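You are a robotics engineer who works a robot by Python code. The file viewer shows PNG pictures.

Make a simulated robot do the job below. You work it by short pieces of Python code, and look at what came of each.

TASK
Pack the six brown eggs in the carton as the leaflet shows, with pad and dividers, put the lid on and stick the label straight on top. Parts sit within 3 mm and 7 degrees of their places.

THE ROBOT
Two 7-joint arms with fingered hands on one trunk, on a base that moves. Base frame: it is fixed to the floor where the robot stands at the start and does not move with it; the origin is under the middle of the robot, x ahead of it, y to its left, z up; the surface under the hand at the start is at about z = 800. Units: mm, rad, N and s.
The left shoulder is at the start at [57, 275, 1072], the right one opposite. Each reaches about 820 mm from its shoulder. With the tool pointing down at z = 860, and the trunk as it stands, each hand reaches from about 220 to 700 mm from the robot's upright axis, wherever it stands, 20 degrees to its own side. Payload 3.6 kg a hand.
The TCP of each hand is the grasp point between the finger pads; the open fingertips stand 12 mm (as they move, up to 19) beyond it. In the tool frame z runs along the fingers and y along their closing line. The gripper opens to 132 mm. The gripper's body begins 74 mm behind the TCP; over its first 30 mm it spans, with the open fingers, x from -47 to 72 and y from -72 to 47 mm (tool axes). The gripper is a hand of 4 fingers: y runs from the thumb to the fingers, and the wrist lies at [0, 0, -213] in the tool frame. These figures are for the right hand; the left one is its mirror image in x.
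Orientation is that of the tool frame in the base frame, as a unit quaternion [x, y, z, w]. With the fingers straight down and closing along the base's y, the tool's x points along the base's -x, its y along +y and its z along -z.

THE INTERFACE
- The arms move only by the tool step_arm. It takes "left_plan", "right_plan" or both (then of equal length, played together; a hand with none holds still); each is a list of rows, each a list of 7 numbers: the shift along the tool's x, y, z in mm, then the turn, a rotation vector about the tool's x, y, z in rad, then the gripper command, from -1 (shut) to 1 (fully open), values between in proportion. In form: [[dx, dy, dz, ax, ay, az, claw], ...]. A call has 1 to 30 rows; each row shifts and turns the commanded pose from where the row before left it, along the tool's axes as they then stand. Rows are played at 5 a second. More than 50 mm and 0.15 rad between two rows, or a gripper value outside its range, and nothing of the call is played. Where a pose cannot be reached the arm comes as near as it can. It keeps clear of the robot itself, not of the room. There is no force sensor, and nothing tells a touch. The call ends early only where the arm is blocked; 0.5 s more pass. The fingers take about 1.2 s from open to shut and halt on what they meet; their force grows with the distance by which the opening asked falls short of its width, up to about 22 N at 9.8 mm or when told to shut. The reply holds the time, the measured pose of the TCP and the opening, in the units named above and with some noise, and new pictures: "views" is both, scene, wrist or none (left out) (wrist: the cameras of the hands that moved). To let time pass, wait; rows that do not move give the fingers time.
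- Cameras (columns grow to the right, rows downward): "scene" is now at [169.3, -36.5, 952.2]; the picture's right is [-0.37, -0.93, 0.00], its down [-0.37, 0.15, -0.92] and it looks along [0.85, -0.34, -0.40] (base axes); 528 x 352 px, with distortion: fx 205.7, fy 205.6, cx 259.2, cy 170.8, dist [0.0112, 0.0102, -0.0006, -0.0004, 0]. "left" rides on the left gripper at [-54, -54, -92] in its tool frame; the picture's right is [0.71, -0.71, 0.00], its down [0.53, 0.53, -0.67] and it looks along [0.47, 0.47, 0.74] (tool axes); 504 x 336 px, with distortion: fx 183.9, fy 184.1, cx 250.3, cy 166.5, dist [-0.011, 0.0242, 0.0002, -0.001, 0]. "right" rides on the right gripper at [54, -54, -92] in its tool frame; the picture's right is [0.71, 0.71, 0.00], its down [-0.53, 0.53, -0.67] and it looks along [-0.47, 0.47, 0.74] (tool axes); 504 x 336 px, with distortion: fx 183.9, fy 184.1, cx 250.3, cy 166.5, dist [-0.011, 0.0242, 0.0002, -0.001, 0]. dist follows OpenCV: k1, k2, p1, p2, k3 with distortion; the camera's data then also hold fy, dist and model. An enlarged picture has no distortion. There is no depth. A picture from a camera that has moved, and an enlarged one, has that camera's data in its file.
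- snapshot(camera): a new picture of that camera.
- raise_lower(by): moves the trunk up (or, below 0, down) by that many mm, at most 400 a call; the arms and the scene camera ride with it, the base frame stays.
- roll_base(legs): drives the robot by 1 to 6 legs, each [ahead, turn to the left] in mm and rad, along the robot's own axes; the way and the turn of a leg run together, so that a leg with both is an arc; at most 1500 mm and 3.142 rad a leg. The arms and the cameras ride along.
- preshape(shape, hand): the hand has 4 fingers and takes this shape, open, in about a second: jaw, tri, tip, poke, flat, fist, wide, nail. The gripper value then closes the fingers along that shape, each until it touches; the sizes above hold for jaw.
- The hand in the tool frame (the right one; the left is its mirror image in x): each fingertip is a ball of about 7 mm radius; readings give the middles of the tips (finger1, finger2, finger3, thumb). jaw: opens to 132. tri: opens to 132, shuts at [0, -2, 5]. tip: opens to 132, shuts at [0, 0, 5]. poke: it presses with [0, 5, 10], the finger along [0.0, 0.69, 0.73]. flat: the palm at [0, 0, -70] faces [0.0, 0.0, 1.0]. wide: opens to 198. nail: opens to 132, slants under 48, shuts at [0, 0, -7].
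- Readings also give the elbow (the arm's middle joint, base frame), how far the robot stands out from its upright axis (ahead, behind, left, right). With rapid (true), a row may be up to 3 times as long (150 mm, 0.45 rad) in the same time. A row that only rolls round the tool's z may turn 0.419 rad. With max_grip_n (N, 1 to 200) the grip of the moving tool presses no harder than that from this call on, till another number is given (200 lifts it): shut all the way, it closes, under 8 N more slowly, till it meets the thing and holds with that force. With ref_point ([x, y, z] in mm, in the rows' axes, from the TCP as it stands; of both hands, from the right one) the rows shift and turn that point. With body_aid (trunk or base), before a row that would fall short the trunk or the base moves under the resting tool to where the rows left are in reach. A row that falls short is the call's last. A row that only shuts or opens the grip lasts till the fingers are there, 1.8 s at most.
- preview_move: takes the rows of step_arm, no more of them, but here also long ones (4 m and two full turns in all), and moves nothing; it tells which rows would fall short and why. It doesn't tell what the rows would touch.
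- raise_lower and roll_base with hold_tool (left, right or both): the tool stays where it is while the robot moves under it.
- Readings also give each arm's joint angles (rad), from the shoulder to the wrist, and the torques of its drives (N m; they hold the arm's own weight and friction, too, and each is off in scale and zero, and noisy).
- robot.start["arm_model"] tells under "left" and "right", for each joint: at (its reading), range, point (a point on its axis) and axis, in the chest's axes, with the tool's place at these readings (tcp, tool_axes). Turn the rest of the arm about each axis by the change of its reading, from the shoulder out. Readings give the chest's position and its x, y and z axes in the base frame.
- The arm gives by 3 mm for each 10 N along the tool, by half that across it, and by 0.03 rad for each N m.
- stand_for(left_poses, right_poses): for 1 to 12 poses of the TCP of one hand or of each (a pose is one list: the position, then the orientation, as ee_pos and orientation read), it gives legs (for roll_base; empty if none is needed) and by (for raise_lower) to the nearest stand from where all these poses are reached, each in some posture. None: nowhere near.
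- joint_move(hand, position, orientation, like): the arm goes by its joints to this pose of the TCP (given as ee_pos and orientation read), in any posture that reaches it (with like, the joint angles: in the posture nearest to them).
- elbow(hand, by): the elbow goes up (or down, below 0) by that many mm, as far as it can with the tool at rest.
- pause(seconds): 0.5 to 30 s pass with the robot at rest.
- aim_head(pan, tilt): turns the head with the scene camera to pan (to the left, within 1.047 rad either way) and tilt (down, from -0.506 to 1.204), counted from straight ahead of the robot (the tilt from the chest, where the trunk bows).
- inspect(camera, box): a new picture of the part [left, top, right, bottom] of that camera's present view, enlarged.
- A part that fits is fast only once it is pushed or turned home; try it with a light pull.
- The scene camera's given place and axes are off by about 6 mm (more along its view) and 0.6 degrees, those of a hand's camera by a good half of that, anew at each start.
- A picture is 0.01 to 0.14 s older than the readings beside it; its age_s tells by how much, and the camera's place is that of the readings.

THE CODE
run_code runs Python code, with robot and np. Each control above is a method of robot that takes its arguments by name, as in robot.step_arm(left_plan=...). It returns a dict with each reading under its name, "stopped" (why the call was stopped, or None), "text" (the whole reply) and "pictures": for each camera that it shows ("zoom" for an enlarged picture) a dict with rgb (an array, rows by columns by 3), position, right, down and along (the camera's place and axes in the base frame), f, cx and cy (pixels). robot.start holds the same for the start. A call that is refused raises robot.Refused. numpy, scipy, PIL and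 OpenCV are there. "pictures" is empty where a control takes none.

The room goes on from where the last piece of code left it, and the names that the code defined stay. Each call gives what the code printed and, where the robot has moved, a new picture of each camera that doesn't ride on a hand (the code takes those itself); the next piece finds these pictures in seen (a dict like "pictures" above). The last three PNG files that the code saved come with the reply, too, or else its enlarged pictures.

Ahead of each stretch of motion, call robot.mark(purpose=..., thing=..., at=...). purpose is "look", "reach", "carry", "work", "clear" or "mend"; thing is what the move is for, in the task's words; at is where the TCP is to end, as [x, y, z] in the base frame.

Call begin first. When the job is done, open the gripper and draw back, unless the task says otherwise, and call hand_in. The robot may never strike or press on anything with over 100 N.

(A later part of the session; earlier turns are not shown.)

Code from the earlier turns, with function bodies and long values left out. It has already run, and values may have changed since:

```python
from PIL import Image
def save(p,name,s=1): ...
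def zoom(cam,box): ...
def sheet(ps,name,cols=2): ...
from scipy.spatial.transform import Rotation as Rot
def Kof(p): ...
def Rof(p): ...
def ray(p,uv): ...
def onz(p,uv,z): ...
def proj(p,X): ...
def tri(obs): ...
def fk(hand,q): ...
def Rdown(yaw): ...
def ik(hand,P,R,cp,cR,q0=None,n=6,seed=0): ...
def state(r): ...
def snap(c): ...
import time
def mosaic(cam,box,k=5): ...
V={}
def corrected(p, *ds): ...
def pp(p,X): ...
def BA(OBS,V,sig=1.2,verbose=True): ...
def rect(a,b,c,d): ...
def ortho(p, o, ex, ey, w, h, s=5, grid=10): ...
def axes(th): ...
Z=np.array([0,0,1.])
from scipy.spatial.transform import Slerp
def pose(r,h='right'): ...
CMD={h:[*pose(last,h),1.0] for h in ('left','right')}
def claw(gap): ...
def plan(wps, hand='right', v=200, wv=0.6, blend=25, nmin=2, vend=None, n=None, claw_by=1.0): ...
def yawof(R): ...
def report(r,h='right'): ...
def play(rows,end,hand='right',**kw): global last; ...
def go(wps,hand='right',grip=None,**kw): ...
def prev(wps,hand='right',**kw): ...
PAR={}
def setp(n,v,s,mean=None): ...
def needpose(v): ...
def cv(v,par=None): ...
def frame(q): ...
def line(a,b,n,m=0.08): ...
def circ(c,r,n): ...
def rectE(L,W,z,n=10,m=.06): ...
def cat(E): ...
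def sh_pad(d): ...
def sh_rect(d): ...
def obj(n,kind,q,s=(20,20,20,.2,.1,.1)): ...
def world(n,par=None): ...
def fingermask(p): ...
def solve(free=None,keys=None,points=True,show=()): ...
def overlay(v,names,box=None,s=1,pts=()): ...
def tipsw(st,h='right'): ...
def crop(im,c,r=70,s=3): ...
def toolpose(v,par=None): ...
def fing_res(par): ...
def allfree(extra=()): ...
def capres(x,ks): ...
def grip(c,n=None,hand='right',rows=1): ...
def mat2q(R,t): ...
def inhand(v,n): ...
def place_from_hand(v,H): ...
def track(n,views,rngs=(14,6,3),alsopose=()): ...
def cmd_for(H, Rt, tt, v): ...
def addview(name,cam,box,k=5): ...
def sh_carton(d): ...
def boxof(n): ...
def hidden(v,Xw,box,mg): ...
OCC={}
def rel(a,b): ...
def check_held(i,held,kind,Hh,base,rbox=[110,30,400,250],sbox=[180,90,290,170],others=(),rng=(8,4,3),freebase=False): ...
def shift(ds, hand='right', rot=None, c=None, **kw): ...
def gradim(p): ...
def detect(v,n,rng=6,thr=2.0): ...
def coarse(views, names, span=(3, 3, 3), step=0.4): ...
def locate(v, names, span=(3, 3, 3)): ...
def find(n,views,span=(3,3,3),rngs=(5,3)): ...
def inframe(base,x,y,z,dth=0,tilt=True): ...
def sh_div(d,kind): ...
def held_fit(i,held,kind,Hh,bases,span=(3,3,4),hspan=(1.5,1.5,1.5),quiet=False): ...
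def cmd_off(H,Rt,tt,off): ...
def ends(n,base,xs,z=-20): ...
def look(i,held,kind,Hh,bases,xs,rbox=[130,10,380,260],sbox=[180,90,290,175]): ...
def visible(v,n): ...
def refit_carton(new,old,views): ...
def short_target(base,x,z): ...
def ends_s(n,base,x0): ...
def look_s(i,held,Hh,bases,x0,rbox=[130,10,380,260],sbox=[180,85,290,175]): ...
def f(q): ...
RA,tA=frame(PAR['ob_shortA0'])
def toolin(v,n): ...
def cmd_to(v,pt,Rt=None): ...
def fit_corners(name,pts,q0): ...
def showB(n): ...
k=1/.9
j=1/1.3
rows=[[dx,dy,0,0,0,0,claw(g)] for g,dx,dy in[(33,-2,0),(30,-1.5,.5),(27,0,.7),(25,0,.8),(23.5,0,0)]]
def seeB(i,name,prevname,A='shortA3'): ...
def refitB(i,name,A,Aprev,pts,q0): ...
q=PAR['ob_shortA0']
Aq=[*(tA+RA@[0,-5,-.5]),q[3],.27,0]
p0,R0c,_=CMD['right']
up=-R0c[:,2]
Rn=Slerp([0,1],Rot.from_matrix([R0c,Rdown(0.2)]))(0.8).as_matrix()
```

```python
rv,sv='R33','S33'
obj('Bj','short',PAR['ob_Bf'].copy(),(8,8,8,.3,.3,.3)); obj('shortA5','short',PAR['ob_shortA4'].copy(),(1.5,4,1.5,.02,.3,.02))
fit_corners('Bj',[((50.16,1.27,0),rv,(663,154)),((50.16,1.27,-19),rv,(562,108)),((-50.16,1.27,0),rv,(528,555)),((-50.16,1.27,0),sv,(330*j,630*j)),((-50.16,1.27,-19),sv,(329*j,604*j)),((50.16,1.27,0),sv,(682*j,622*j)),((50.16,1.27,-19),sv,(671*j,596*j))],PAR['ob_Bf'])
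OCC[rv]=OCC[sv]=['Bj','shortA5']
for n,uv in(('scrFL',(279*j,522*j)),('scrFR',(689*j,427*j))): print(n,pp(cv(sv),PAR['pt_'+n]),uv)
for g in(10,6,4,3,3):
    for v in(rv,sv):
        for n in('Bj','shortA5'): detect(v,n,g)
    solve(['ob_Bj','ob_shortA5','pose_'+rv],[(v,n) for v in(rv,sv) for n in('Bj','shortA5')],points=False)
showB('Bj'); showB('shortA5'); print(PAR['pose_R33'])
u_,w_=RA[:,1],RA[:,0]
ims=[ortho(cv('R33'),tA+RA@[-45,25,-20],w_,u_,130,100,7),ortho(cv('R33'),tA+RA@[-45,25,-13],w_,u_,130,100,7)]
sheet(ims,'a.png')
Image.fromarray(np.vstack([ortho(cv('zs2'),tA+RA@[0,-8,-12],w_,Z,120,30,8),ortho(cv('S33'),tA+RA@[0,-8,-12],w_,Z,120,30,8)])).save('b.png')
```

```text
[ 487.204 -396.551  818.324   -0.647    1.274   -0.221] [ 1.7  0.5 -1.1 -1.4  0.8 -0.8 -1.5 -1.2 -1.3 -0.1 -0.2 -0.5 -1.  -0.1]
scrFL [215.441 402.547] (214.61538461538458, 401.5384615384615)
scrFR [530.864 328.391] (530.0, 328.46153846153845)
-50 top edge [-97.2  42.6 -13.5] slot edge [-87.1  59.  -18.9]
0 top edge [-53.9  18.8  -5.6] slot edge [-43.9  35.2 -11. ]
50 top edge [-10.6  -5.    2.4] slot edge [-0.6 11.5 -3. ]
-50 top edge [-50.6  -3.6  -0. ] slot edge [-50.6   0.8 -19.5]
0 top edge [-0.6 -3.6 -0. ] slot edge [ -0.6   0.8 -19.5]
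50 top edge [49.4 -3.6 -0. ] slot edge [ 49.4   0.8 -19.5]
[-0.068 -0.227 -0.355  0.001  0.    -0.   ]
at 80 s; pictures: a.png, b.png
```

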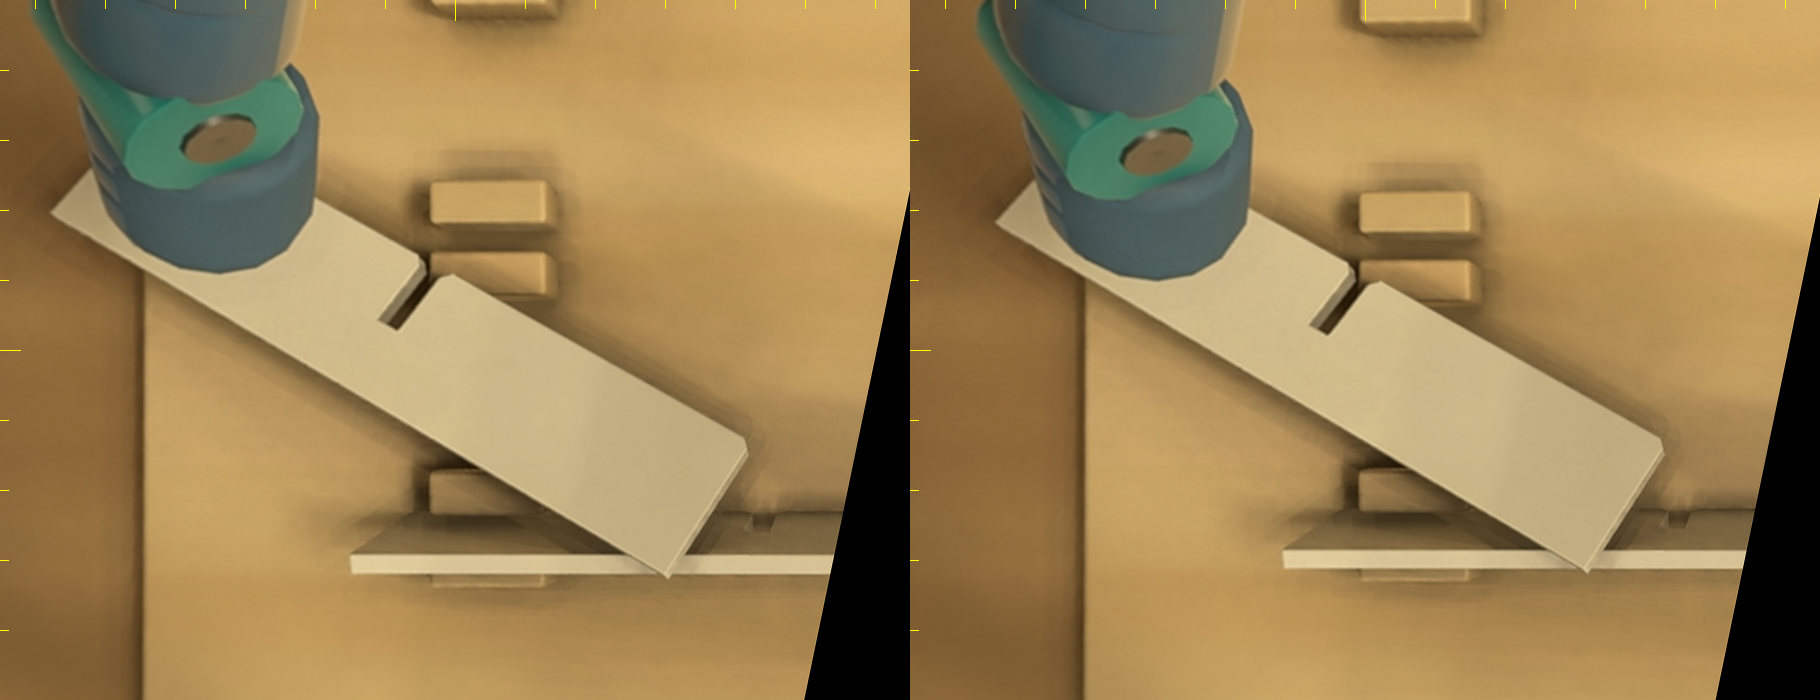

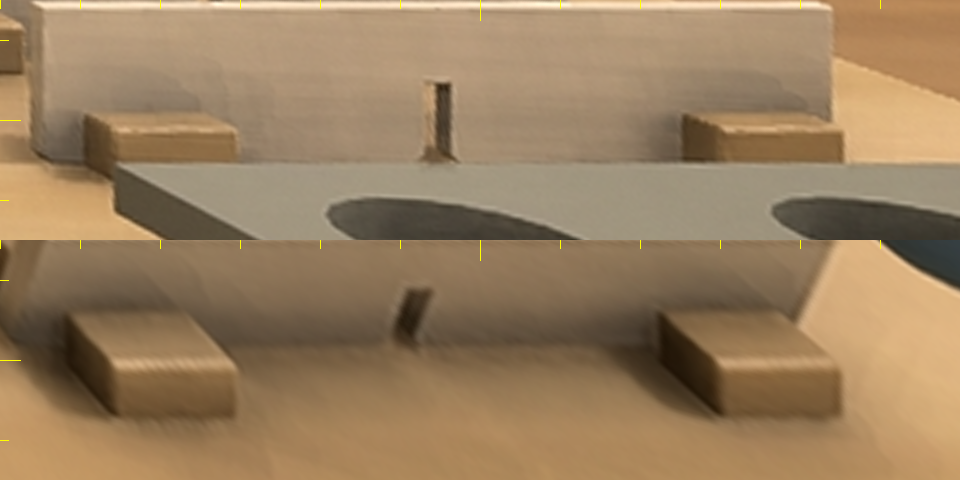

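```python
RBj,tBj=frame(PAR['ob_Bj']); B_R=RA.T@RBj; B_c=RA.T@(tBj+RBj@[0,0,-10]-tA); HB=np.array([50.16,1.27,10.])
RA5,tA5=frame(PAR['ob_shortA5'])
BOX=[(np.eye(3),np.array([0,0,-24.85]),np.array([89.5,200,5.])),(np.eye(3),np.array([0,0,-36.]),np.array([400,400,10.]))]
for y in(35,44.8,5): BOX.append((np.eye(3),np.array([-37.7,y,-17.7]),np.array([8,3,5.])))
BOX.append((RA.T@RA5,RA.T@(tA5+RA5@[0,0,-10]-tA),HB))
def sdbox(q,h):
    d=np.abs(q)-h; o=np.maximum(d,0); lo=np.linalg.norm(o,axis=-1); mx=d.max(-1)
    n=np.where((lo>0)[...,None],o/np.maximum(lo,1e-9)[...,None],(d>=mx[...,None])*1.)*np.sign(q)
    return lo+np.minimum(mx,0),n
BP=np.array([[x,y,z] for x in np.linspace(-50.16,50.16,21) for y in(-1.27,1.27) for z in(-10,10)]+[[x,y,z] for x in(-50.16,50.16) for y in(-1.27,1.27) for z in(-5,0,4,6,8)])
SP=np.array([[x,y,-12.7] for x in(-45.7,-42,-38,-34,-29.7) for y in(32,38,41.8,47.8,8)]+[list(BOX[5][1]+BOX[5][0]@[x,y,10]) for x in np.arange(-20,-5,1.) for y in(-1.27,1.27)])
def sim(SC,T=2.2,dt=6e-4,rec=None):
    # SC: dicts with mu, mub, fingers(t,gap)->sphere centres, gap(t), fmax
    N=len(SC); x=np.tile(B_c,(N,1))+np.array([s.get('dB',[0,0,0]) for s in SC]); R=np.tile(B_R,(N,1,1)); v=np.zeros((N,3)); w=np.zeros((N,3))
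    m=4e-5; I=m*np.array([400/12*2.5,100**2/12+400/12,100**2/12]); W=0.035
    mu=np.array([s['mu'] for s in SC]); mub=np.array([s['mub'] for s in SC]); gap=np.array([s['g0'] for s in SC],float)
    Rh=np.array([s['R'] for s in SC]); dirs=np.array([s['dirs'] for s in SC]); kn=np.array([s['kn'] for s in SC]); act=np.array([s['act'] for s in SC])
    TS=np.array([s['ts'] for s in SC]); PS=np.array([s['ps'] for s in SC]); GS=np.array([s['gs'] for s in SC])
    nst=int(T/dt); tt=np.arange(nst)*dt
    PP=np.stack([np.stack([np.interp(tt,TS[i],PS[i][:,a]) for a in range(3)],-1) for i in range(N)],1); GG=np.stack([np.interp(tt,TS[i],GS[i]) for i in range(N)],1)
    fr=np.linspace(0,1,6); K1,K2=len(BP),len(SP); S=np.zeros((N,K1+K2+4,3)); Cprev=None; Fr=np.zeros(N)
    kk=np.r_[np.full(K1+K2,1.2),np.full(4,2.)][None]; MU=np.c_[np.repeat(mub[:,None],K1+K2,1),np.repeat(mu[:,None],4,1)]
    for it in range(nst):
        gap=np.where(Fr<3,np.maximum(GG[it],gap-40*dt),gap)
        r=gap[:,None]/2+8.6
        e=dirs*r[...,None]+np.array([0,0,7.6]); k_=dirs*(r+kn[...,0])[...,None]+np.array([0,0,1.])*(7.6+kn[...,1])[...,None]
        C_=np.einsum('nij,nfsj->nfsi',Rh,e[:,:,None]+(k_-e)[:,:,None]*fr[None,None,:,None])+PP[it][:,None,None]
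        VC=(C_-Cprev)/dt if Cprev is not None else 0*C_; Cprev=C_
        P1=x[:,None]+BP@R.transpose(0,2,1); d1=np.full((N,K1),9.); n1=np.zeros((N,K1,3))
        for Rb,cb,hb in BOX:
            d,n=sdbox((P1-cb)@Rb,hb); s=d<d1; d1=np.where(s,d,d1); n1=np.where(s[...,None],n@Rb.T,n1)
        d2,n2=sdbox((SP[None]-x[:,None])@R,HB); n2=-n2@R.transpose(0,2,1)
        d3,n3=sdbox((C_.reshape(N,-1,3)-x[:,None])@R,HB); n3=(-n3@R.transpose(0,2,1)).reshape(N,4,6,3); d3=d3.reshape(N,4,6)
        b=d3.argmin(2); ii,jj=np.meshgrid(np.arange(N),np.arange(4),indexing='ij'); d3=d3[ii,jj,b]; n3=n3[ii,jj,b]; P3=C_[ii,jj,b]+n3*d3[...,None]; V3=VC[ii,jj,b]; d3=np.where(act,d3-8.3,9)
        Pc=np.concatenate([P1,np.broadcast_to(SP,(N,K2,3)),P3],1); D=np.c_[d1,d2,d3]; Nn=np.concatenate([n1,n2,n3],1)
        ra=Pc-x[:,None]; vr=v[:,None]+np.cross(w[:,None],ra); vr[:,-4:]-=V3
        vn=(vr*Nn).sum(-1); fn=np.maximum(0,-kk*D-.0015*vn)*(D<0)
        S+=(vr-vn[...,None]*Nn)*dt; S-=(S*Nn).sum(-1,keepdims=True)*Nn; ft=kk*np.linalg.norm(S,axis=-1); S*=np.minimum(1,MU*fn/np.maximum(ft,1e-9))[...,None]
        F=fn[...,None]*Nn-kk[...,None]*S; Fr=fn[:,-4:].sum(1)/2
        v+=dt*((F.sum(1)+[0,0,-W])/m-25*v); tb=np.einsum('nji,nj->ni',R,np.cross(ra,F).sum(1)); w+=dt*(np.einsum('nij,nj->ni',R,tb/I)-25*w)
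        x+=v*dt; R=Rot.from_rotvec(w*dt).as_matrix()@R
    out=[]
    for i in range(N):
        c=PP[-1,i]+Rh[i]@[0,0,7.6]; q=R[i].T@(c-x[i]); nb=Rh[i].T@R[i][:,1]
        out.append(dict(gap=gap[i],F=Fr[i],depth=10-q[2],along=q[0],roll=np.degrees(np.arcsin(R[i][2,2])),mis=np.degrees(np.arcsin(nb[2])),x=x[i],R=R[i]))
    return out
ax=B_R[:,0]*[1,1,0]; ax/=np.linalg.norm(ax); sdir=np.cross(Z,ax)   # sdir: from the top edge toward the slot edge
def scen(x0,al,four,path,mu,mub,dz=0):
    # path: (time, s, z, gap) of the pinch centre; s from the top edge toward the slot side
    zt=-np.cos(al)*Z+np.sin(al)*sdir; yt=np.cross(zt,ax); Rh=np.array([ax,yt,zt]).T
    if four: dirs=np.array([[1,1,0],[-1,1,0],[-1,-1,0],[1,-1,0]])/2**.5; act=[1,1,1,1]
    else: dirs=np.array([[1,0,0],[0,1,0],[-1,0,0],[0,-1,0.]]); act=[0,1,0,1]
    e=B_c+B_R@[x0,0,10]; e[2]=0
    ps=[e+sdir*s+Z*(z+dz)-zt*7.6 for t,s,z,g in path]
    return dict(mu=mu,mub=mub,g0=path[0][3],R=Rh,dirs=dirs,act=np.array(act,bool),kn=[[12.5,-11]]*3+[[8,-15]],ts=[p[0] for p in path],ps=ps,gs=[p[3] for p in path])
def static(al,r0,s0=-9.5,z0=-11,f=1): 
    s,z=s0+r0*np.cos(al),z0+r0*np.sin(al); g=2*(r0/f-8.6); return [(0,s,z,g),(.2,s,z,g),(1.7,s,z,-4),(2.2,s,z,-4)]
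print(sdir,np.cross(-Z,ax))
cases={'2f a10':(0,.18,0,static(.18,21)),'2f a20':(0,.35,0,static(.35,22)),'2f a27':(0,.47,0,static(.47,26)),'2f a35':(0,.6,0,static(.6,19)),'4f a20':(-14,.35,1,static(.35,19,f=.707)),'4f a30':(-14,.52,1,static(.52,18,f=.707))}
FR=[(.6,.3),(1,.4),(1.5,.3),(1.5,.6)]
def runcases(cases,T=2.2):
    t0=time.time(); o=sim([scen(*c,mu,mub) for c in cases.values() for mu,mub in FR],T)
    for i,k in enumerate(cases):
        print(k,' | '.join('g%.0f F%.1f d%.1f roll%.0f mis%.0f'%(a['gap'],a['F'],a['depth'],a['roll'],a['mis']) for a in o[i*len(FR):(i+1)*len(FR)]))
    print(time.time()-t0); return o
o=runcases(cases)
```

```text
[ 0.482  0.876 -0.   ] [-0.482 -0.876  0.   ]
2f a10 g-1 F3.0 d12.0 roll77 mis-1 | g-1 F3.0 d12.8 roll76 mis-2 | g-1 F3.0 d14.1 roll74 mis-3 | g-1 F3.0 d13.2 roll75 mis-3
2f a20 g-0 F3.0 d7.9 roll52 mis-17 | g-4 F0.0 d-0.8 roll-1 mis-71 | g-4 F0.0 d-0.8 roll-1 mis-70 | g-1 F3.0 d0.4 roll13 mis-57
2f a27 g-1 F3.0 d4.9 roll60 mis-3 | g-4 F0.0 d4.1 roll-2 mis-65 | g-4 F0.0 d3.3 roll-1 mis-64 | g-4 F0.0 d-0.6 roll-1 mis-64
2f a35 g-0 F3.0 d1.0 roll38 mis-17 | g-0 F3.0 d1.0 roll38 mis-17 | g-4 F0.0 d-5.3 roll-2 mis-58 | g-4 F0.0 d-3.7 roll12 mis-44
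4f a20 g10 F3.0 d5.2 roll47 mis-22 | g11 F3.0 d0.8 roll22 mis-47 | g12 F3.0 d1.0 roll23 mis-46 | g11 F3.0 d0.9 roll21 mis-48
4f a30 g9 F3.0 d0.3 roll34 mis-25 | g-4 F0.0 d-1.5 roll-5 mis-64 | g-2 F3.0 d-3.7 roll14 mis-45 | g1 F3.0 d-3.1 roll15 mis-44
25.376767873764038
at 80 s; pictures: none, as the robot has not moved
```

```python
def clear(c):
    s=scen(*c,1,1); out=[]
    for t in np.linspace(0,s['ts'][-1],40):
        p=np.array([np.interp(t,s['ts'],np.array(s['ps'])[:,a]) for a in range(3)]); g=max(0,np.interp(t,s['ts'],s['gs'])); row=[]
        for f_ in np.where(s['act'])[0]:
            e=s['dirs'][f_]*(g/2+8.6)+[0,0,7.6]; kk=e+s['dirs'][f_]*s['kn'][f_][0]+[0,0,s['kn'][f_][1]]
            P_=np.linspace(e,kk,6)@s['R'].T+p; row.append(min(sdbox((P_-cb)@Rb,hb)[0].min() for Rb,cb,hb in BOX)-8.3)
        out.append(row)
    return np.min(out,0).round(1)
def mk(al,r0,z0=-10.5,s0=-9.5,rise=0,ds=0,f=1):
    s,z=s0+r0*np.cos(al),z0+r0*np.sin(al); g=2*(r0/f-8.6); return [(0,s,z,g),(.2,s,z,g),(.6,s,z,g*.7),(1.7,s+ds,z+rise,-4),(2.2,s+ds,z+rise,-4)]
cases={}
for x0,al,r0,rise in[(-10,.12,20,2),(-7,.15,20,3),(-3,.18,21,4),(0,.18,21,4)]:
    for nm,z0,s0 in[('nom',-10.5,-9.5),('hi',-8.8,-9.5),('lo',-11.4,-9.5),('near',-10.5,-11.5)]:
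        cases['x%d a%.2f %s'%(x0,al,nm)]=(x0,al,0,mk(al,r0,z0,s0,rise))
for k_,c in cases.items():
    if 'nom' in k_: print(k_,clear(c))
FR=[(.7,.3),(1.5,.4)]
o=runcases(cases)
```

```text
x-10 a0.12 nom [ 1.1 -0.8]
x-7 a0.15 nom [ 1.1 -0.5]
x-3 a0.18 nom [1.1 0.8]
x0 a0.18 nom [1.1 0.8]
x-10 a0.12 nom g-1 F3.0 d11.0 roll80 mis-2 | g-1 F3.0 d12.6 roll80 mis-1
x-10 a0.12 hi g5 F3.0 d3.6 roll31 mis-52 | g5 F3.0 d4.2 roll31 mis-51
x-10 a0.12 lo g-1 F3.0 d11.3 roll81 mis-2 | g-1 F3.0 d14.9 roll77 mis-3
x-10 a0.12 near g-1 F3.0 d8.8 roll81 mis-2 | g-1 F3.0 d11.2 roll83 mis1
x-7 a0.15 nom g-1 F3.0 d10.1 roll78 mis-2 | g-1 F3.0 d11.0 roll79 mis-1
x-7 a0.15 hi g0 F3.0 d1.0 roll21 mis-59 | g3 F3.0 d2.6 roll30 mis-50
x-7 a0.15 lo g-1 F3.0 d10.8 roll79 mis-2 | g-1 F3.0 d13.1 roll76 mis-3
x-7 a0.15 near g-1 F3.0 d8.5 roll79 mis-2 | g-1 F3.0 d9.8 roll81 mis1
x-3 a0.18 nom g-1 F3.0 d9.7 roll77 mis-2 | g3 F3.0 d4.3 roll40 mis-38
x-3 a0.18 hi g-4 F0.0 d12.7 roll-24 mis-76 | g-4 F0.0 d11.3 roll-19 mis-80
x-3 a0.18 lo g-1 F3.0 d10.5 roll78 mis-2 | g-1 F3.0 d10.7 roll76 mis-3
x-3 a0.18 near g-1 F3.0 d8.6 roll78 mis-1 | g-1 F3.0 d7.9 roll77 mis-2
x0 a0.18 nom g-1 F3.0 d10.1 roll76 mis-2 | g3 F3.0 d5.1 roll41 mis-38
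x0 a0.18 hi g-4 F0.0 d7.0 roll-7 mis-82 | g-4 F0.0 d4.8 roll-2 mis-81
x0 a0.18 lo g-1 F3.0 d10.9 roll76 mis-2 | g-1 F3.0 d11.0 roll75 mis-3
x0 a0.18 near g-1 F3.0 d8.9 roll76 mis-2 | g-1 F3.0 d8.5 roll79 mis1
32.92039704322815
at 80 s; pictures: none, as the robot has not moved
```

```python
cases={}
for x0,al,r0,rise in[(-13,.05,20,1),(-13,.10,20,1),(-13,.14,20,0),(-17,.08,20,1)]:
    for nm,z0,s0 in[('nom',-11.0,-10),('hi',-9.8,-10),('hi2',-8.8,-10),('near',-11,-12),('far',-11,-8.3)]:
        cases['x%d a%.2f %s'%(x0,al,nm)]=(x0,al,0,mk(al,r0,z0,s0,rise))
for k_,c in cases.items():
    if 'nom' in k_: print(k_,clear(c))
FR=[(.7,.3),(1.5,.4)]
o=runcases(cases)
```

```text
x-13 a0.05 nom [ 0.6 -1.2]
x-13 a0.10 nom [ 0.6 -0. ]
x-13 a0.14 nom [0.6 1.1]
x-17 a0.08 nom [0.6 2.8]
x-13 a0.05 nom g-1 F3.0 d9.9 roll85 mis-2 | g15 F3.0 d9.8 roll20 mis-66
x-13 a0.05 hi g-1 F3.0 d14.9 roll82 mis-2 | g14 F3.0 d9.0 roll21 mis-65
x-13 a0.05 hi2 g10 F3.0 d6.4 roll26 mis-60 | g10 F3.0 d6.9 roll27 mis-59
x-13 a0.05 near g-1 F3.0 d9.5 roll85 mis-2 | g14 F3.0 d9.9 roll22 mis-64
x-13 a0.05 far g-1 F3.0 d9.5 roll85 mis-2 | g14 F3.0 d9.7 roll22 mis-64
x-13 a0.10 nom g-1 F3.0 d10.9 roll82 mis-2 | g-1 F3.0 d13.2 roll80 mis-3
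x-13 a0.10 hi g9 F3.0 d6.0 roll27 mis-56 | g9 F3.0 d6.6 roll28 mis-55
x-13 a0.10 hi2 g7 F3.0 d4.3 roll26 mis-57 | g8 F3.0 d5.3 roll25 mis-58
x-13 a0.10 near g-1 F3.0 d10.6 roll82 mis-2 | g-1 F3.0 d13.3 roll82 mis-2
x-13 a0.10 far g-1 F3.0 d12.8 roll81 mis-2 | g-1 F3.0 d12.9 roll80 mis-4
x-13 a0.14 nom g-1 F3.0 d13.1 roll79 mis-2 | g10 F3.0 d7.5 roll25 mis-56
x-13 a0.14 hi g8 F3.0 d5.0 roll23 mis-58 | g9 F3.0 d6.3 roll24 mis-57
x-13 a0.14 hi2 g6 F3.0 d3.9 roll21 mis-59 | g7 F3.0 d4.5 roll22 mis-59
x-13 a0.14 near g-1 F3.0 d9.9 roll80 mis-2 | g9 F3.0 d7.4 roll26 mis-55
x-13 a0.14 far g-1 F3.0 d13.1 roll79 mis-2 | g10 F3.0 d7.3 roll25 mis-56
x-17 a0.08 nom g-1 F3.0 d10.4 roll84 mis-2 | g10 F3.0 d7.8 roll29 mis-55
x-17 a0.08 hi g9 F3.0 d6.0 roll26 mis-58 | g9 F3.0 d6.5 roll27 mis-57
x-17 a0.08 hi2 g7 F3.0 d4.2 roll25 mis-59 | g8 F3.0 d5.4 roll25 mis-59
x-17 a0.08 near g-1 F3.0 d8.7 roll83 mis-3 | g10 F3.0 d7.8 roll30 mis-54
x-17 a0.08 far g-1 F3.0 d13.2 roll82 mis-2 | g10 F3.0 d7.9 roll29 mis-56
36.65798282623291
at 80 s; pictures: none, as the robot has not moved
```

```python
def mk2(al,r0,z0,s0=-10,rise=1):
    s,z=s0+r0*np.cos(al),z0+r0*np.sin(al); g=2*(r0-8.6); return [(0,s,z,g),(.15,s,z,g),(.5,s,z,g*.7),(1.4,s,z+rise,-4),(1.6,s,z+rise,-4),(2.4,s,z+20,-4),(2.6,s,z+20,-4)]
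cases={}
for x0,al in[(-14,.03),(-14,.07),(-13,.11),(-8,.13)]:
    for nm,z0 in[('lo',-11.4),('nom',-10.6),('hi',-9.6)]:
        cases['x%d a%.2f %s'%(x0,al,nm)]=(x0,al,0,mk2(al,20,z0,rise=1 if x0<-10 else 3))
for k_,c in cases.items():
    if 'nom' in k_: print(k_,clear(c))
FR=[(.3,.3),(.6,.4),(1.0,.4),(1.4,.5)]
o=runcases(cases,2.6)
```

```text
x-14 a0.03 nom [ 1.  -0.5]
x-14 a0.07 nom [1.  0.3]
x-13 a0.11 nom [1.  0.5]
x-8 a0.13 nom [ 1. -1.]
x-14 a0.03 lo g-1 F3.0 d10.3 roll72 mis-1 | g-1 F3.0 d11.0 roll71 mis-2 | g15 F3.0 d10.2 roll20 mis-67 | g15 F3.0 d10.2 roll20 mis-67
x-14 a0.03 nom g-1 F3.0 d10.2 roll71 mis-1 | g-1 F3.0 d9.5 roll72 mis-1 | g15 F3.0 d9.8 roll20 mis-67 | g15 F3.0 d9.8 roll20 mis-67
x-14 a0.03 hi g-1 F3.0 d11.1 roll69 mis-1 | g-1 F3.0 d13.9 roll67 mis-2 | g-1 F3.1 d2.7 roll77 mis-7 | g15 F3.0 d9.2 roll20 mis-66
x-14 a0.07 lo g-1 F3.0 d10.8 roll70 mis-1 | g-1 F3.0 d11.2 roll70 mis-2 | g-1 F3.0 d18.5 roll63 mis-4 | g14 F3.0 d9.7 roll23 mis-62
x-14 a0.07 nom g-1 F3.0 d11.4 roll69 mis-1 | g-1 F3.0 d11.2 roll69 mis-1 | g-1 F3.0 d16.4 roll64 mis-3 | g-1 F3.0 d12.1 roll68 mis-3
x-14 a0.07 hi g-1 F3.0 d11.2 roll68 mis-1 | g-1 F3.0 d10.9 roll68 mis-1 | g-1 F3.1 d1.7 roll75 mis-8 | g-1 F3.2 d3.2 roll70 mis-11
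x-13 a0.11 lo g-1 F3.0 d11.4 roll68 mis-1 | g-1 F3.0 d11.5 roll68 mis-1 | g-1 F3.0 d15.6 roll64 mis-2 | g-1 F3.0 d17.2 roll62 mis-4
x-13 a0.11 nom g-1 F3.0 d11.2 roll67 mis-1 | g-1 F3.0 d11.6 roll67 mis-2 | g-1 F3.0 d14.0 roll64 mis-3 | g-1 F3.0 d10.2 roll69 mis0
x-13 a0.11 hi g-1 F3.0 d10.6 roll67 mis-1 | g-1 F3.0 d11.3 roll65 mis-4 | g-1 F3.1 d1.4 roll72 mis-8 | g-1 F3.1 d2.6 roll67 mis-11
x-8 a0.13 lo g-1 F3.0 d10.5 roll66 mis-1 | g-1 F3.0 d10.6 roll66 mis-1 | g-1 F3.0 d9.3 roll67 mis-2 | g-1 F3.0 d13.8 roll62 mis-3
x-8 a0.13 nom g-1 F3.0 d10.0 roll66 mis-1 | g-1 F3.0 d10.2 roll65 mis-1 | g-1 F3.0 d10.3 roll65 mis-2 | g-1 F3.0 d12.3 roll62 mis-3
x-8 a0.13 hi g-1 F3.0 d9.3 roll65 mis-1 | g-1 F3.0 d9.4 roll65 mis-1 | g-1 F3.1 d2.7 roll72 mis-8 | g-1 F3.1 d4.1 roll67 mis-10
58.65521788597107
at 80 s; pictures: none, as the robot has not moved
```

```python
al=0.10; pit=0.14; r0=20.6; s0=-10.6; z0=-11.0; x0=-13
zt=-np.cos(al)*Z+np.sin(al)*sdir; yt=np.cross(zt,ax); Rh=np.array([ax,yt,zt]).T
Rh=Rot.from_rotvec(-sdir*pit).as_matrix()@Rh; print(Rh)
e=B_c+B_R@[x0,0,10]; e[2]=0
cen=e+sdir*(s0+r0*np.cos(al))+Z*(z0+r0*np.sin(al)); TCPa=cen-Rh[:,2]*7.6
Rflip=RA@Rh; Pflip=tA+RA@TCPa; print(Pflip,yawof(Rflip),TCPa)
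robot.mark(purpose='mend',thing='fallen short divider',at=[float(a) for a in Pflip])
cp_,cR_=cmd_to('R33',Pflip+[0,0,15],Rflip)
r=go([(cp_+[0,0,18],cR_,None),(cp_,None,None)],v=80,wv=.55,blend=6)
def seeflip(i):
    rv,sv='R%d'%i,'S%d'%i
    addview(rv,'right',[130,20,380,260],5); addview(sv,'scene',[270,70,410,180],6)
    OCC[rv]=OCC[sv]=['Bj','shortA5']
    for v in(rv,sv): print(locate(v,['Bj','shortA5'],(3,3,3)))
    p,R=toolpose(rv); print('err in A frame',(RA.T@(p-Pflip)).round(2),'along/s',(RA.T@(p-Pflip))@np.array([ax,sdir]).T,Rot.from_matrix(R@Rflip.T).as_rotvec().round(4))
    Image.fromarray(overlay(rv,['Bj'],None,.85)).save('r.png'); Image.fromarray(overlay(sv,['Bj'],None,1.2)).save('s2.png')
seeflip(34)
```

```text
[[ 0.868 -0.467  0.17 ]
 [-0.477 -0.879  0.021]
 [ 0.14  -0.099 -0.985]]
[ 503.473 -393.56   822.197] 0.814520186666191 [-61.677  33.486  -1.455]
t 82.0 stopped None | pos [ 504.2 -393.7  834.8] err [ 0.2 -0.4  0.9] roterr [0.001 0.003 0.002] gap 23.4
  tips [[91.8, 0.0, -6.0], [-0.2, 17.7, 5.2], [-89.4, -0.1, -4.1], [-0.1, -18.9, 5.0]] q [0.796, 1.211, -1.393, 1.89, 1.079, -1.203, -1.391] elbow [343.4, -542.2, 1199.8]
["right joints allow a turn about the tool's z of: [5.934, -1.745]"]
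[-0.347  0.784  0.855 -0.001  0.001 -0.   ]
[ 0.004  0.011 -0.115 -0.     0.    -0.   ]
err in A frame [-1.14 -1.34 14.42] along/s [-0.359 -1.722] [ 0.008  0.005 -0.005]
at 82 s; pictures: scene, r.png, s2.png
```

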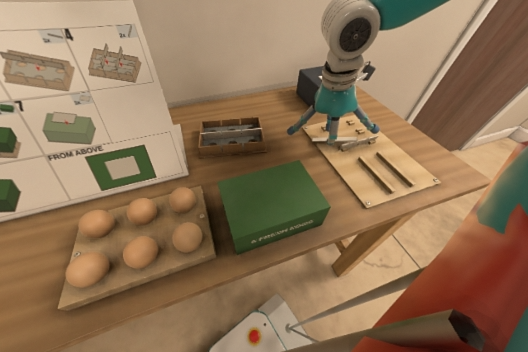

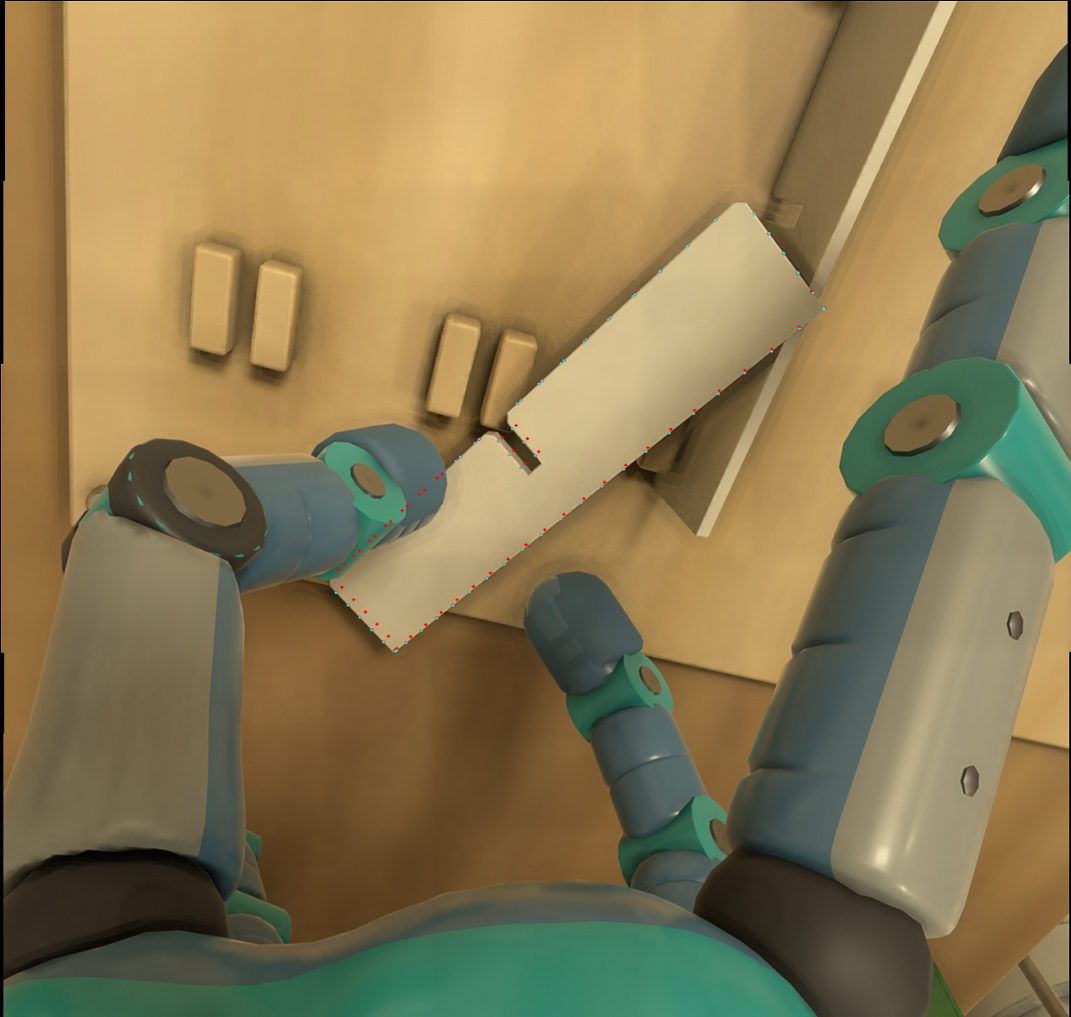

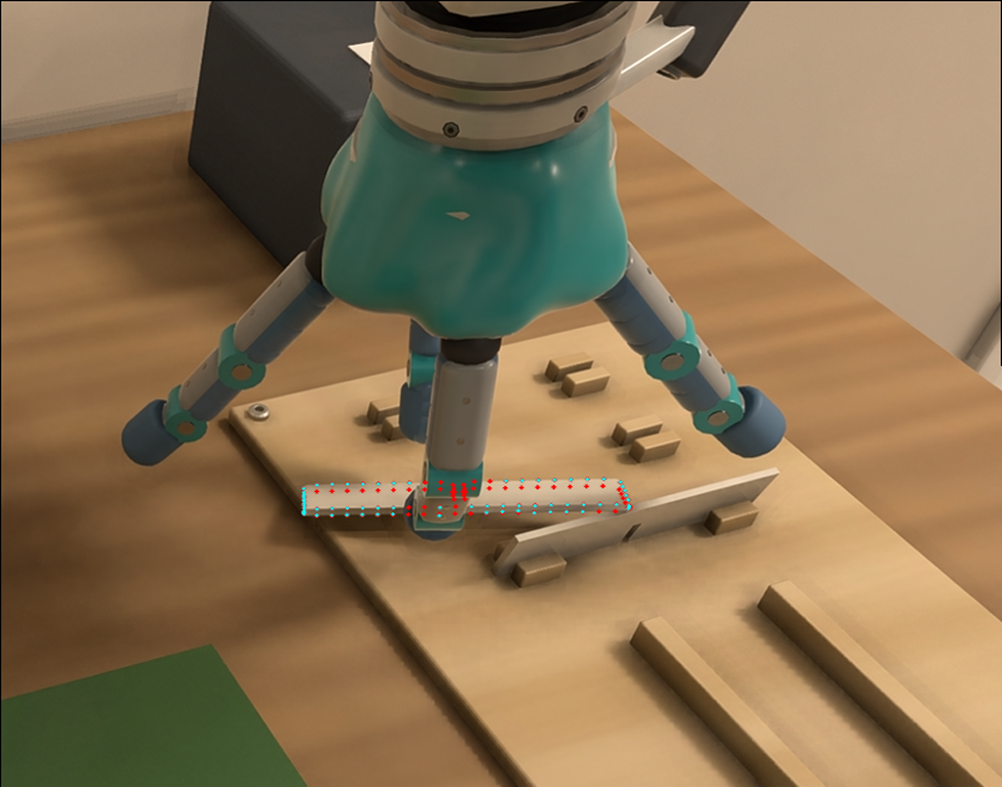

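```python
cp_,cR_=cmd_to('R34',Pflip-RA@sdir*.4,Rflip)
r=go([(cp_+[0,0,10],cR_,None),(cp_,None,None)],v=22,blend=2)
seeflip(35)
```

```text
t 83.3 stopped None | pos [ 504.5 -396.3  819.6] err [-0.2 -1.8  0.1] roterr [0.005 0.002 0.002] gap 23.3
  tips [[91.8, 0.0, -6.0], [-0.2, 17.7, 5.2], [-89.4, -0.1, -4.1], [-0.1, -18.9, 5.0]] q [0.777, 1.187, -1.403, 1.855, 1.047, -1.18, -1.396] elbow [349.0, -538.5, 1188.5]
["right joints allow a turn about the tool's z of: [5.934, -1.745]"]
[ 0.341  0.58   0.212 -0.     0.     0.002]
[ 0.008  0.011 -0.092 -0.     0.    -0.   ]
err in A frame [ 1.26  0.   -0.53] along/s [1.104 0.607] [ 0.    -0.001  0.003]
at 83 s; pictures: scene, r.png, s2.png
```

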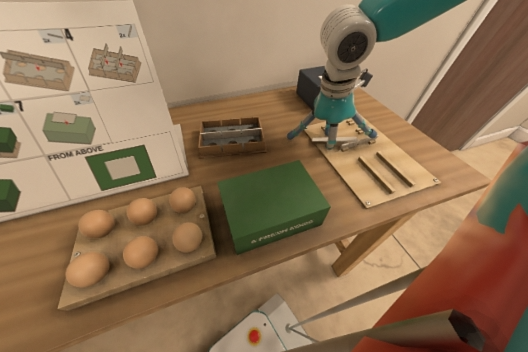

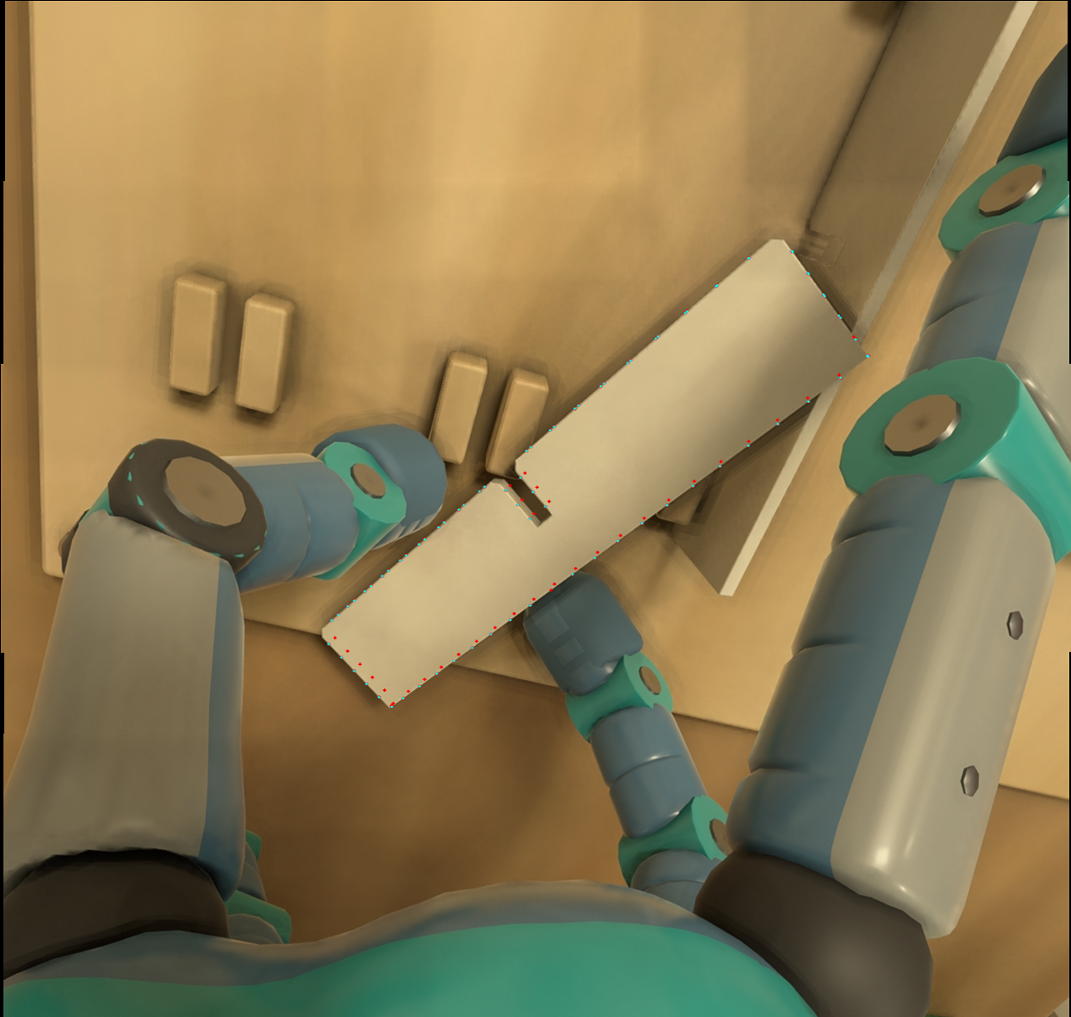

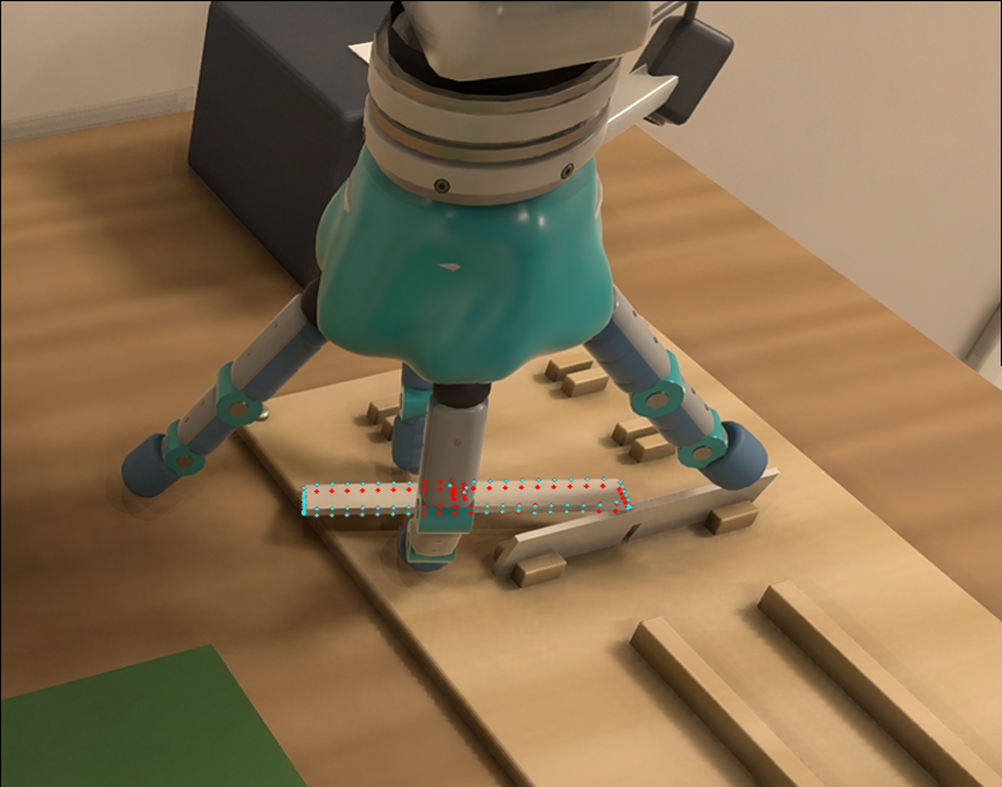

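```python
p0,R0c,_=CMD['right']
rows=[[dx,0,dz,0,0,0,claw(g)] for g,dx,dz in[(20,-1.2,0),(16,-.6,0),(12,0,0),(8,0,-.3),(4,0,-.4),(0,0,-.4),(0,0,0)]]
r=play(rows,[p0+R0c@[-1.8,0,-1.1],R0c,-1.0],max_grip_n=5)
addview('R36','right',[130,20,380,260],5); addview('S36','scene',[270,70,410,180],6)
save(V['R36'][0],'r.png',.85); save(V['S36'][0],'s2.png',1.2)
```

```text
t 86.6 stopped None | pos [ 504.7 -394.9  821.7] err [-1.3 -1.8  1.3] roterr [0.005 0.002 0.002] gap 3.1
  tips [[84.4, -0.5, 0.3], [0.5, 5.3, 4.4], [-88.0, 0.0, -3.3], [0.1, -7.1, 4.5]] q [0.78, 1.182, -1.401, 1.852, 1.049, -1.183, -1.395] elbow [347.4, -539.8, 1189.2]
["right joints allow a turn about the tool's z of: [5.934, -1.745]"]
at 87 s; pictures: scene, r.png, s2.png
```

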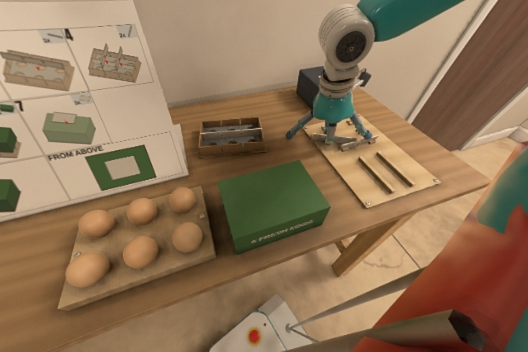

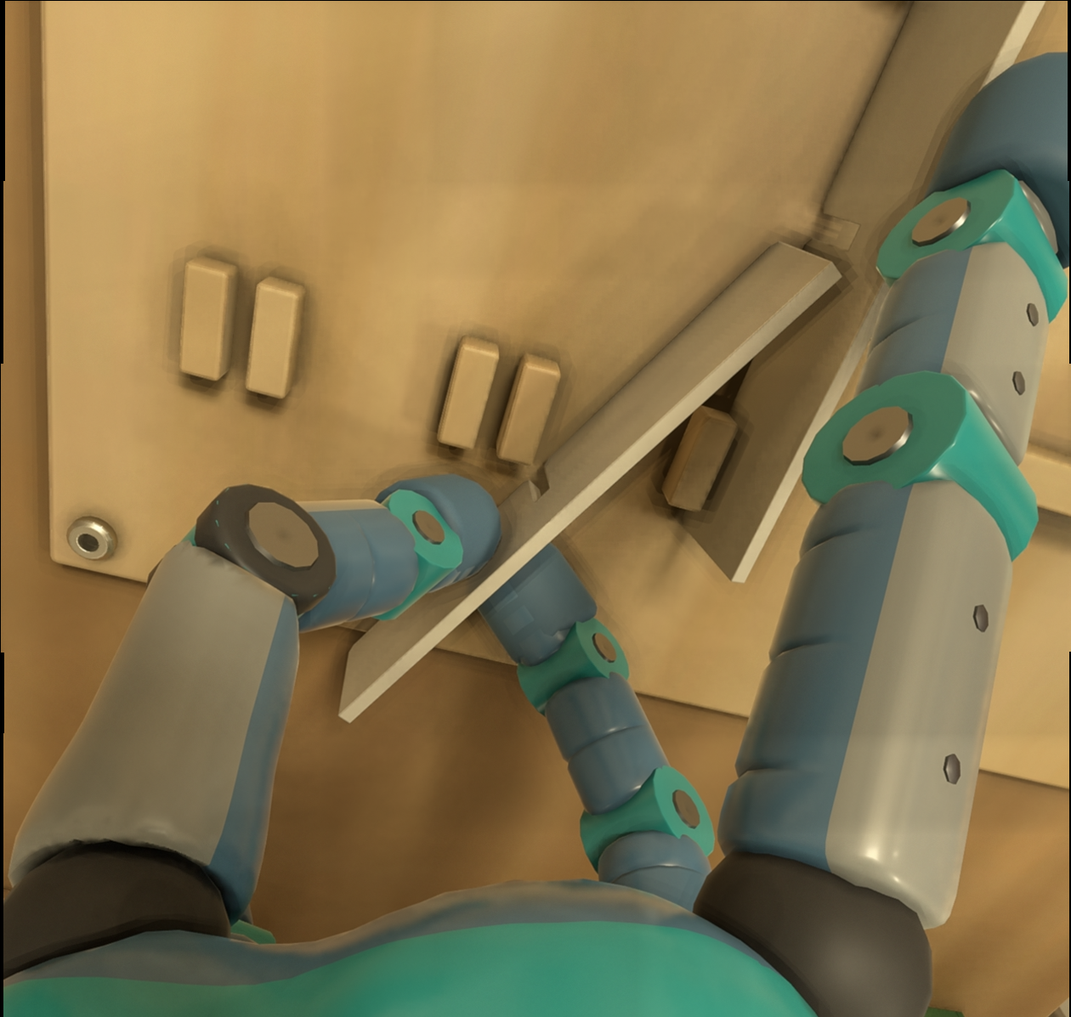

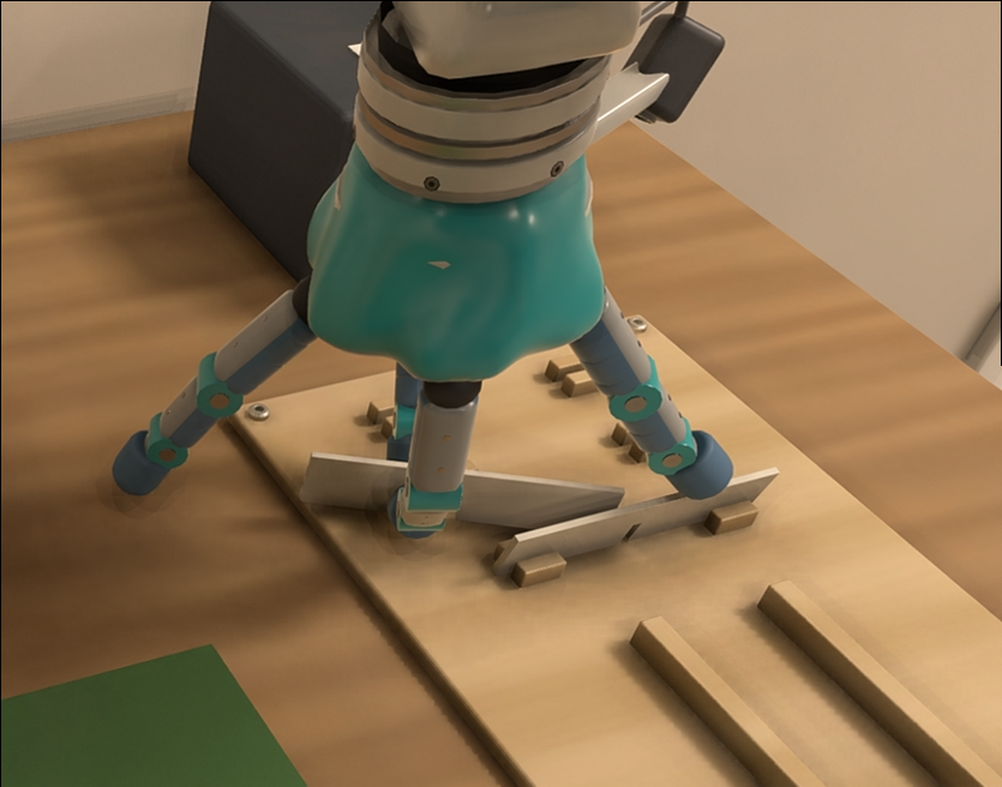

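```python
rv,sv='R36','S36'; k=1/.85; j=1/1.2
OCC[rv]=OCC[sv]=['shortA5']
for v in(rv,sv): print(locate(v,['shortA5'],(2,2,2)))
fit_corners('Bk',[((-50.16,-1.27,0),rv,(349*k,722*k)),((50.16,-1.27,0),rv,(841*k,277*k)),((50.16,1.27,0),rv,(831*k,262*k)),((50.16,1.27,-19),rv,(781*k,241*k)),((-50.16,-1.27,0),sv,(312*j,457*j)),((50.16,-1.27,0),sv,(624*j,493*j)),((-50.16,-1.27,-19),sv,(302*j,499*j))],[490,-400,826,-.77,0.1,0])
OCC[rv]=OCC[sv]=['Bk','shortA5']; track('Bk',[rv,sv],(6,4,3)); showB('Bk'); toolin(rv,'Bk'); H36=inhand(rv,'Bk')
r=go([(CMD['right'][0]+[0,0,35],None,None)],v=45,grip=9)
addview('R37','right',[130,20,380,260],5); addview('S37','scene',[180,60,410,180],6)
H37=held_fit(37,'Bl','short',H36,['shortA5'],hspan=(1.5,1.5,1.5)); toolin('R37','Bl'); print(Rot.from_matrix(H37[0]).as_rotvec(),H37[0])
Image.fromarray(overlay('R37',['Bl'],None,.85)).save('r.png'); Image.fromarray(overlay('S37',['Bl'])).save('s2.png')
```

```text
[-0.637  0.374 -0.083 -0.    -0.001  0.   ]
[ 0.048 -0.019 -0.01   0.     0.    -0.   ]
[ 494.921 -404.654  824.98    -0.767    0.027    0.019] [-0.  -0.3  1.3 -0.5  0.8 -0.5 -1.6  0.9 -1.  -0.2  0.5 -0.6 -2.7  0.9]
Bk [ 494.8669 -404.6272  825.0617   -0.7655    0.0423    0.0235] [('R36', 69), ('S36', 60)]
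-50 top edge [-92.7  52.    2.6] slot edge [-92.7  52.9 -17.4]
0 top edge [-48.7  28.1   1.4] slot edge [-48.7  29.1 -18.6]
50 top edge [-4.8  4.3  0.2] slot edge [ -4.8   5.2 -19.7]
tool in Bk [-15.49  -1.28  -3.15] tips [[67.9, -0.3, 10.1], [-14.2, -6.3, -7.7], [-102.9, -2.0, -14.0], [-14.8, 6.1, -7.2]]
t 88.4 stopped None | pos [ 507.5 -394.6  856.7] err [ 1.5 -1.5  1.3] roterr [0.005 0.002 0.002] gap 2.9
  tips [[81.3, -0.3, 2.2], [0.5, 5.3, 4.4], [-76.1, 0.3, 3.7], [0.1, -6.2, 4.0]] q [0.843, 1.25, -1.403, 1.937, 1.107, -1.222, -1.386] elbow [347.3, -545.3, 1216.0]
["right joints allow a turn about the tool's z of: [5.236, -1.745]"]
ob_Bl [ 495.1309 -405.3021  859.921    -0.7611    0.0482    0.0262] sd [0.0918 0.1108 0.1333 0.0015 0.0037 0.0025]
pose_R37 [ 0.3975  0.2516  0.1588 -0.0005  0.0005  0.0004] sd [0.2526 0.2709 0.1736 0.0016 0.0016 0.0013]
pose_S37 [ 0.0057 -0.0201 -0.1113 -0.0003  0.0004 -0.    ] sd [0.4804 0.5048 0.525  0.0012 0.001  0.0013]
{'R37:Bl': (68, 0.28), 'R37:shortA5': (42, 0.12), 'S37:Bl': (68, 0.24), 'S37:shortA5': (82, 0.13)}
moved in hand (own axes) [ 0.01  0.14 -0.1 ] [0.005 0.002 0.004]
true-cmd [-1.03 -0.13  1.84] [0.004 0.002 0.003]
tool in Bl [-15.5   -1.37  -3.07] tips [[65.1, -0.8, 8.0], [-14.2, -6.4, -7.6], [-90.0, -1.7, -19.1], [-14.8, 5.0, -6.7]]
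[3.079 0.01  0.251] [[ 0.987  0.002  0.162]
 [ 0.011 -0.999 -0.052]
 [ 0.162  0.053 -0.985]]
at 88 s; pictures: scene, r.png, s2.png
```

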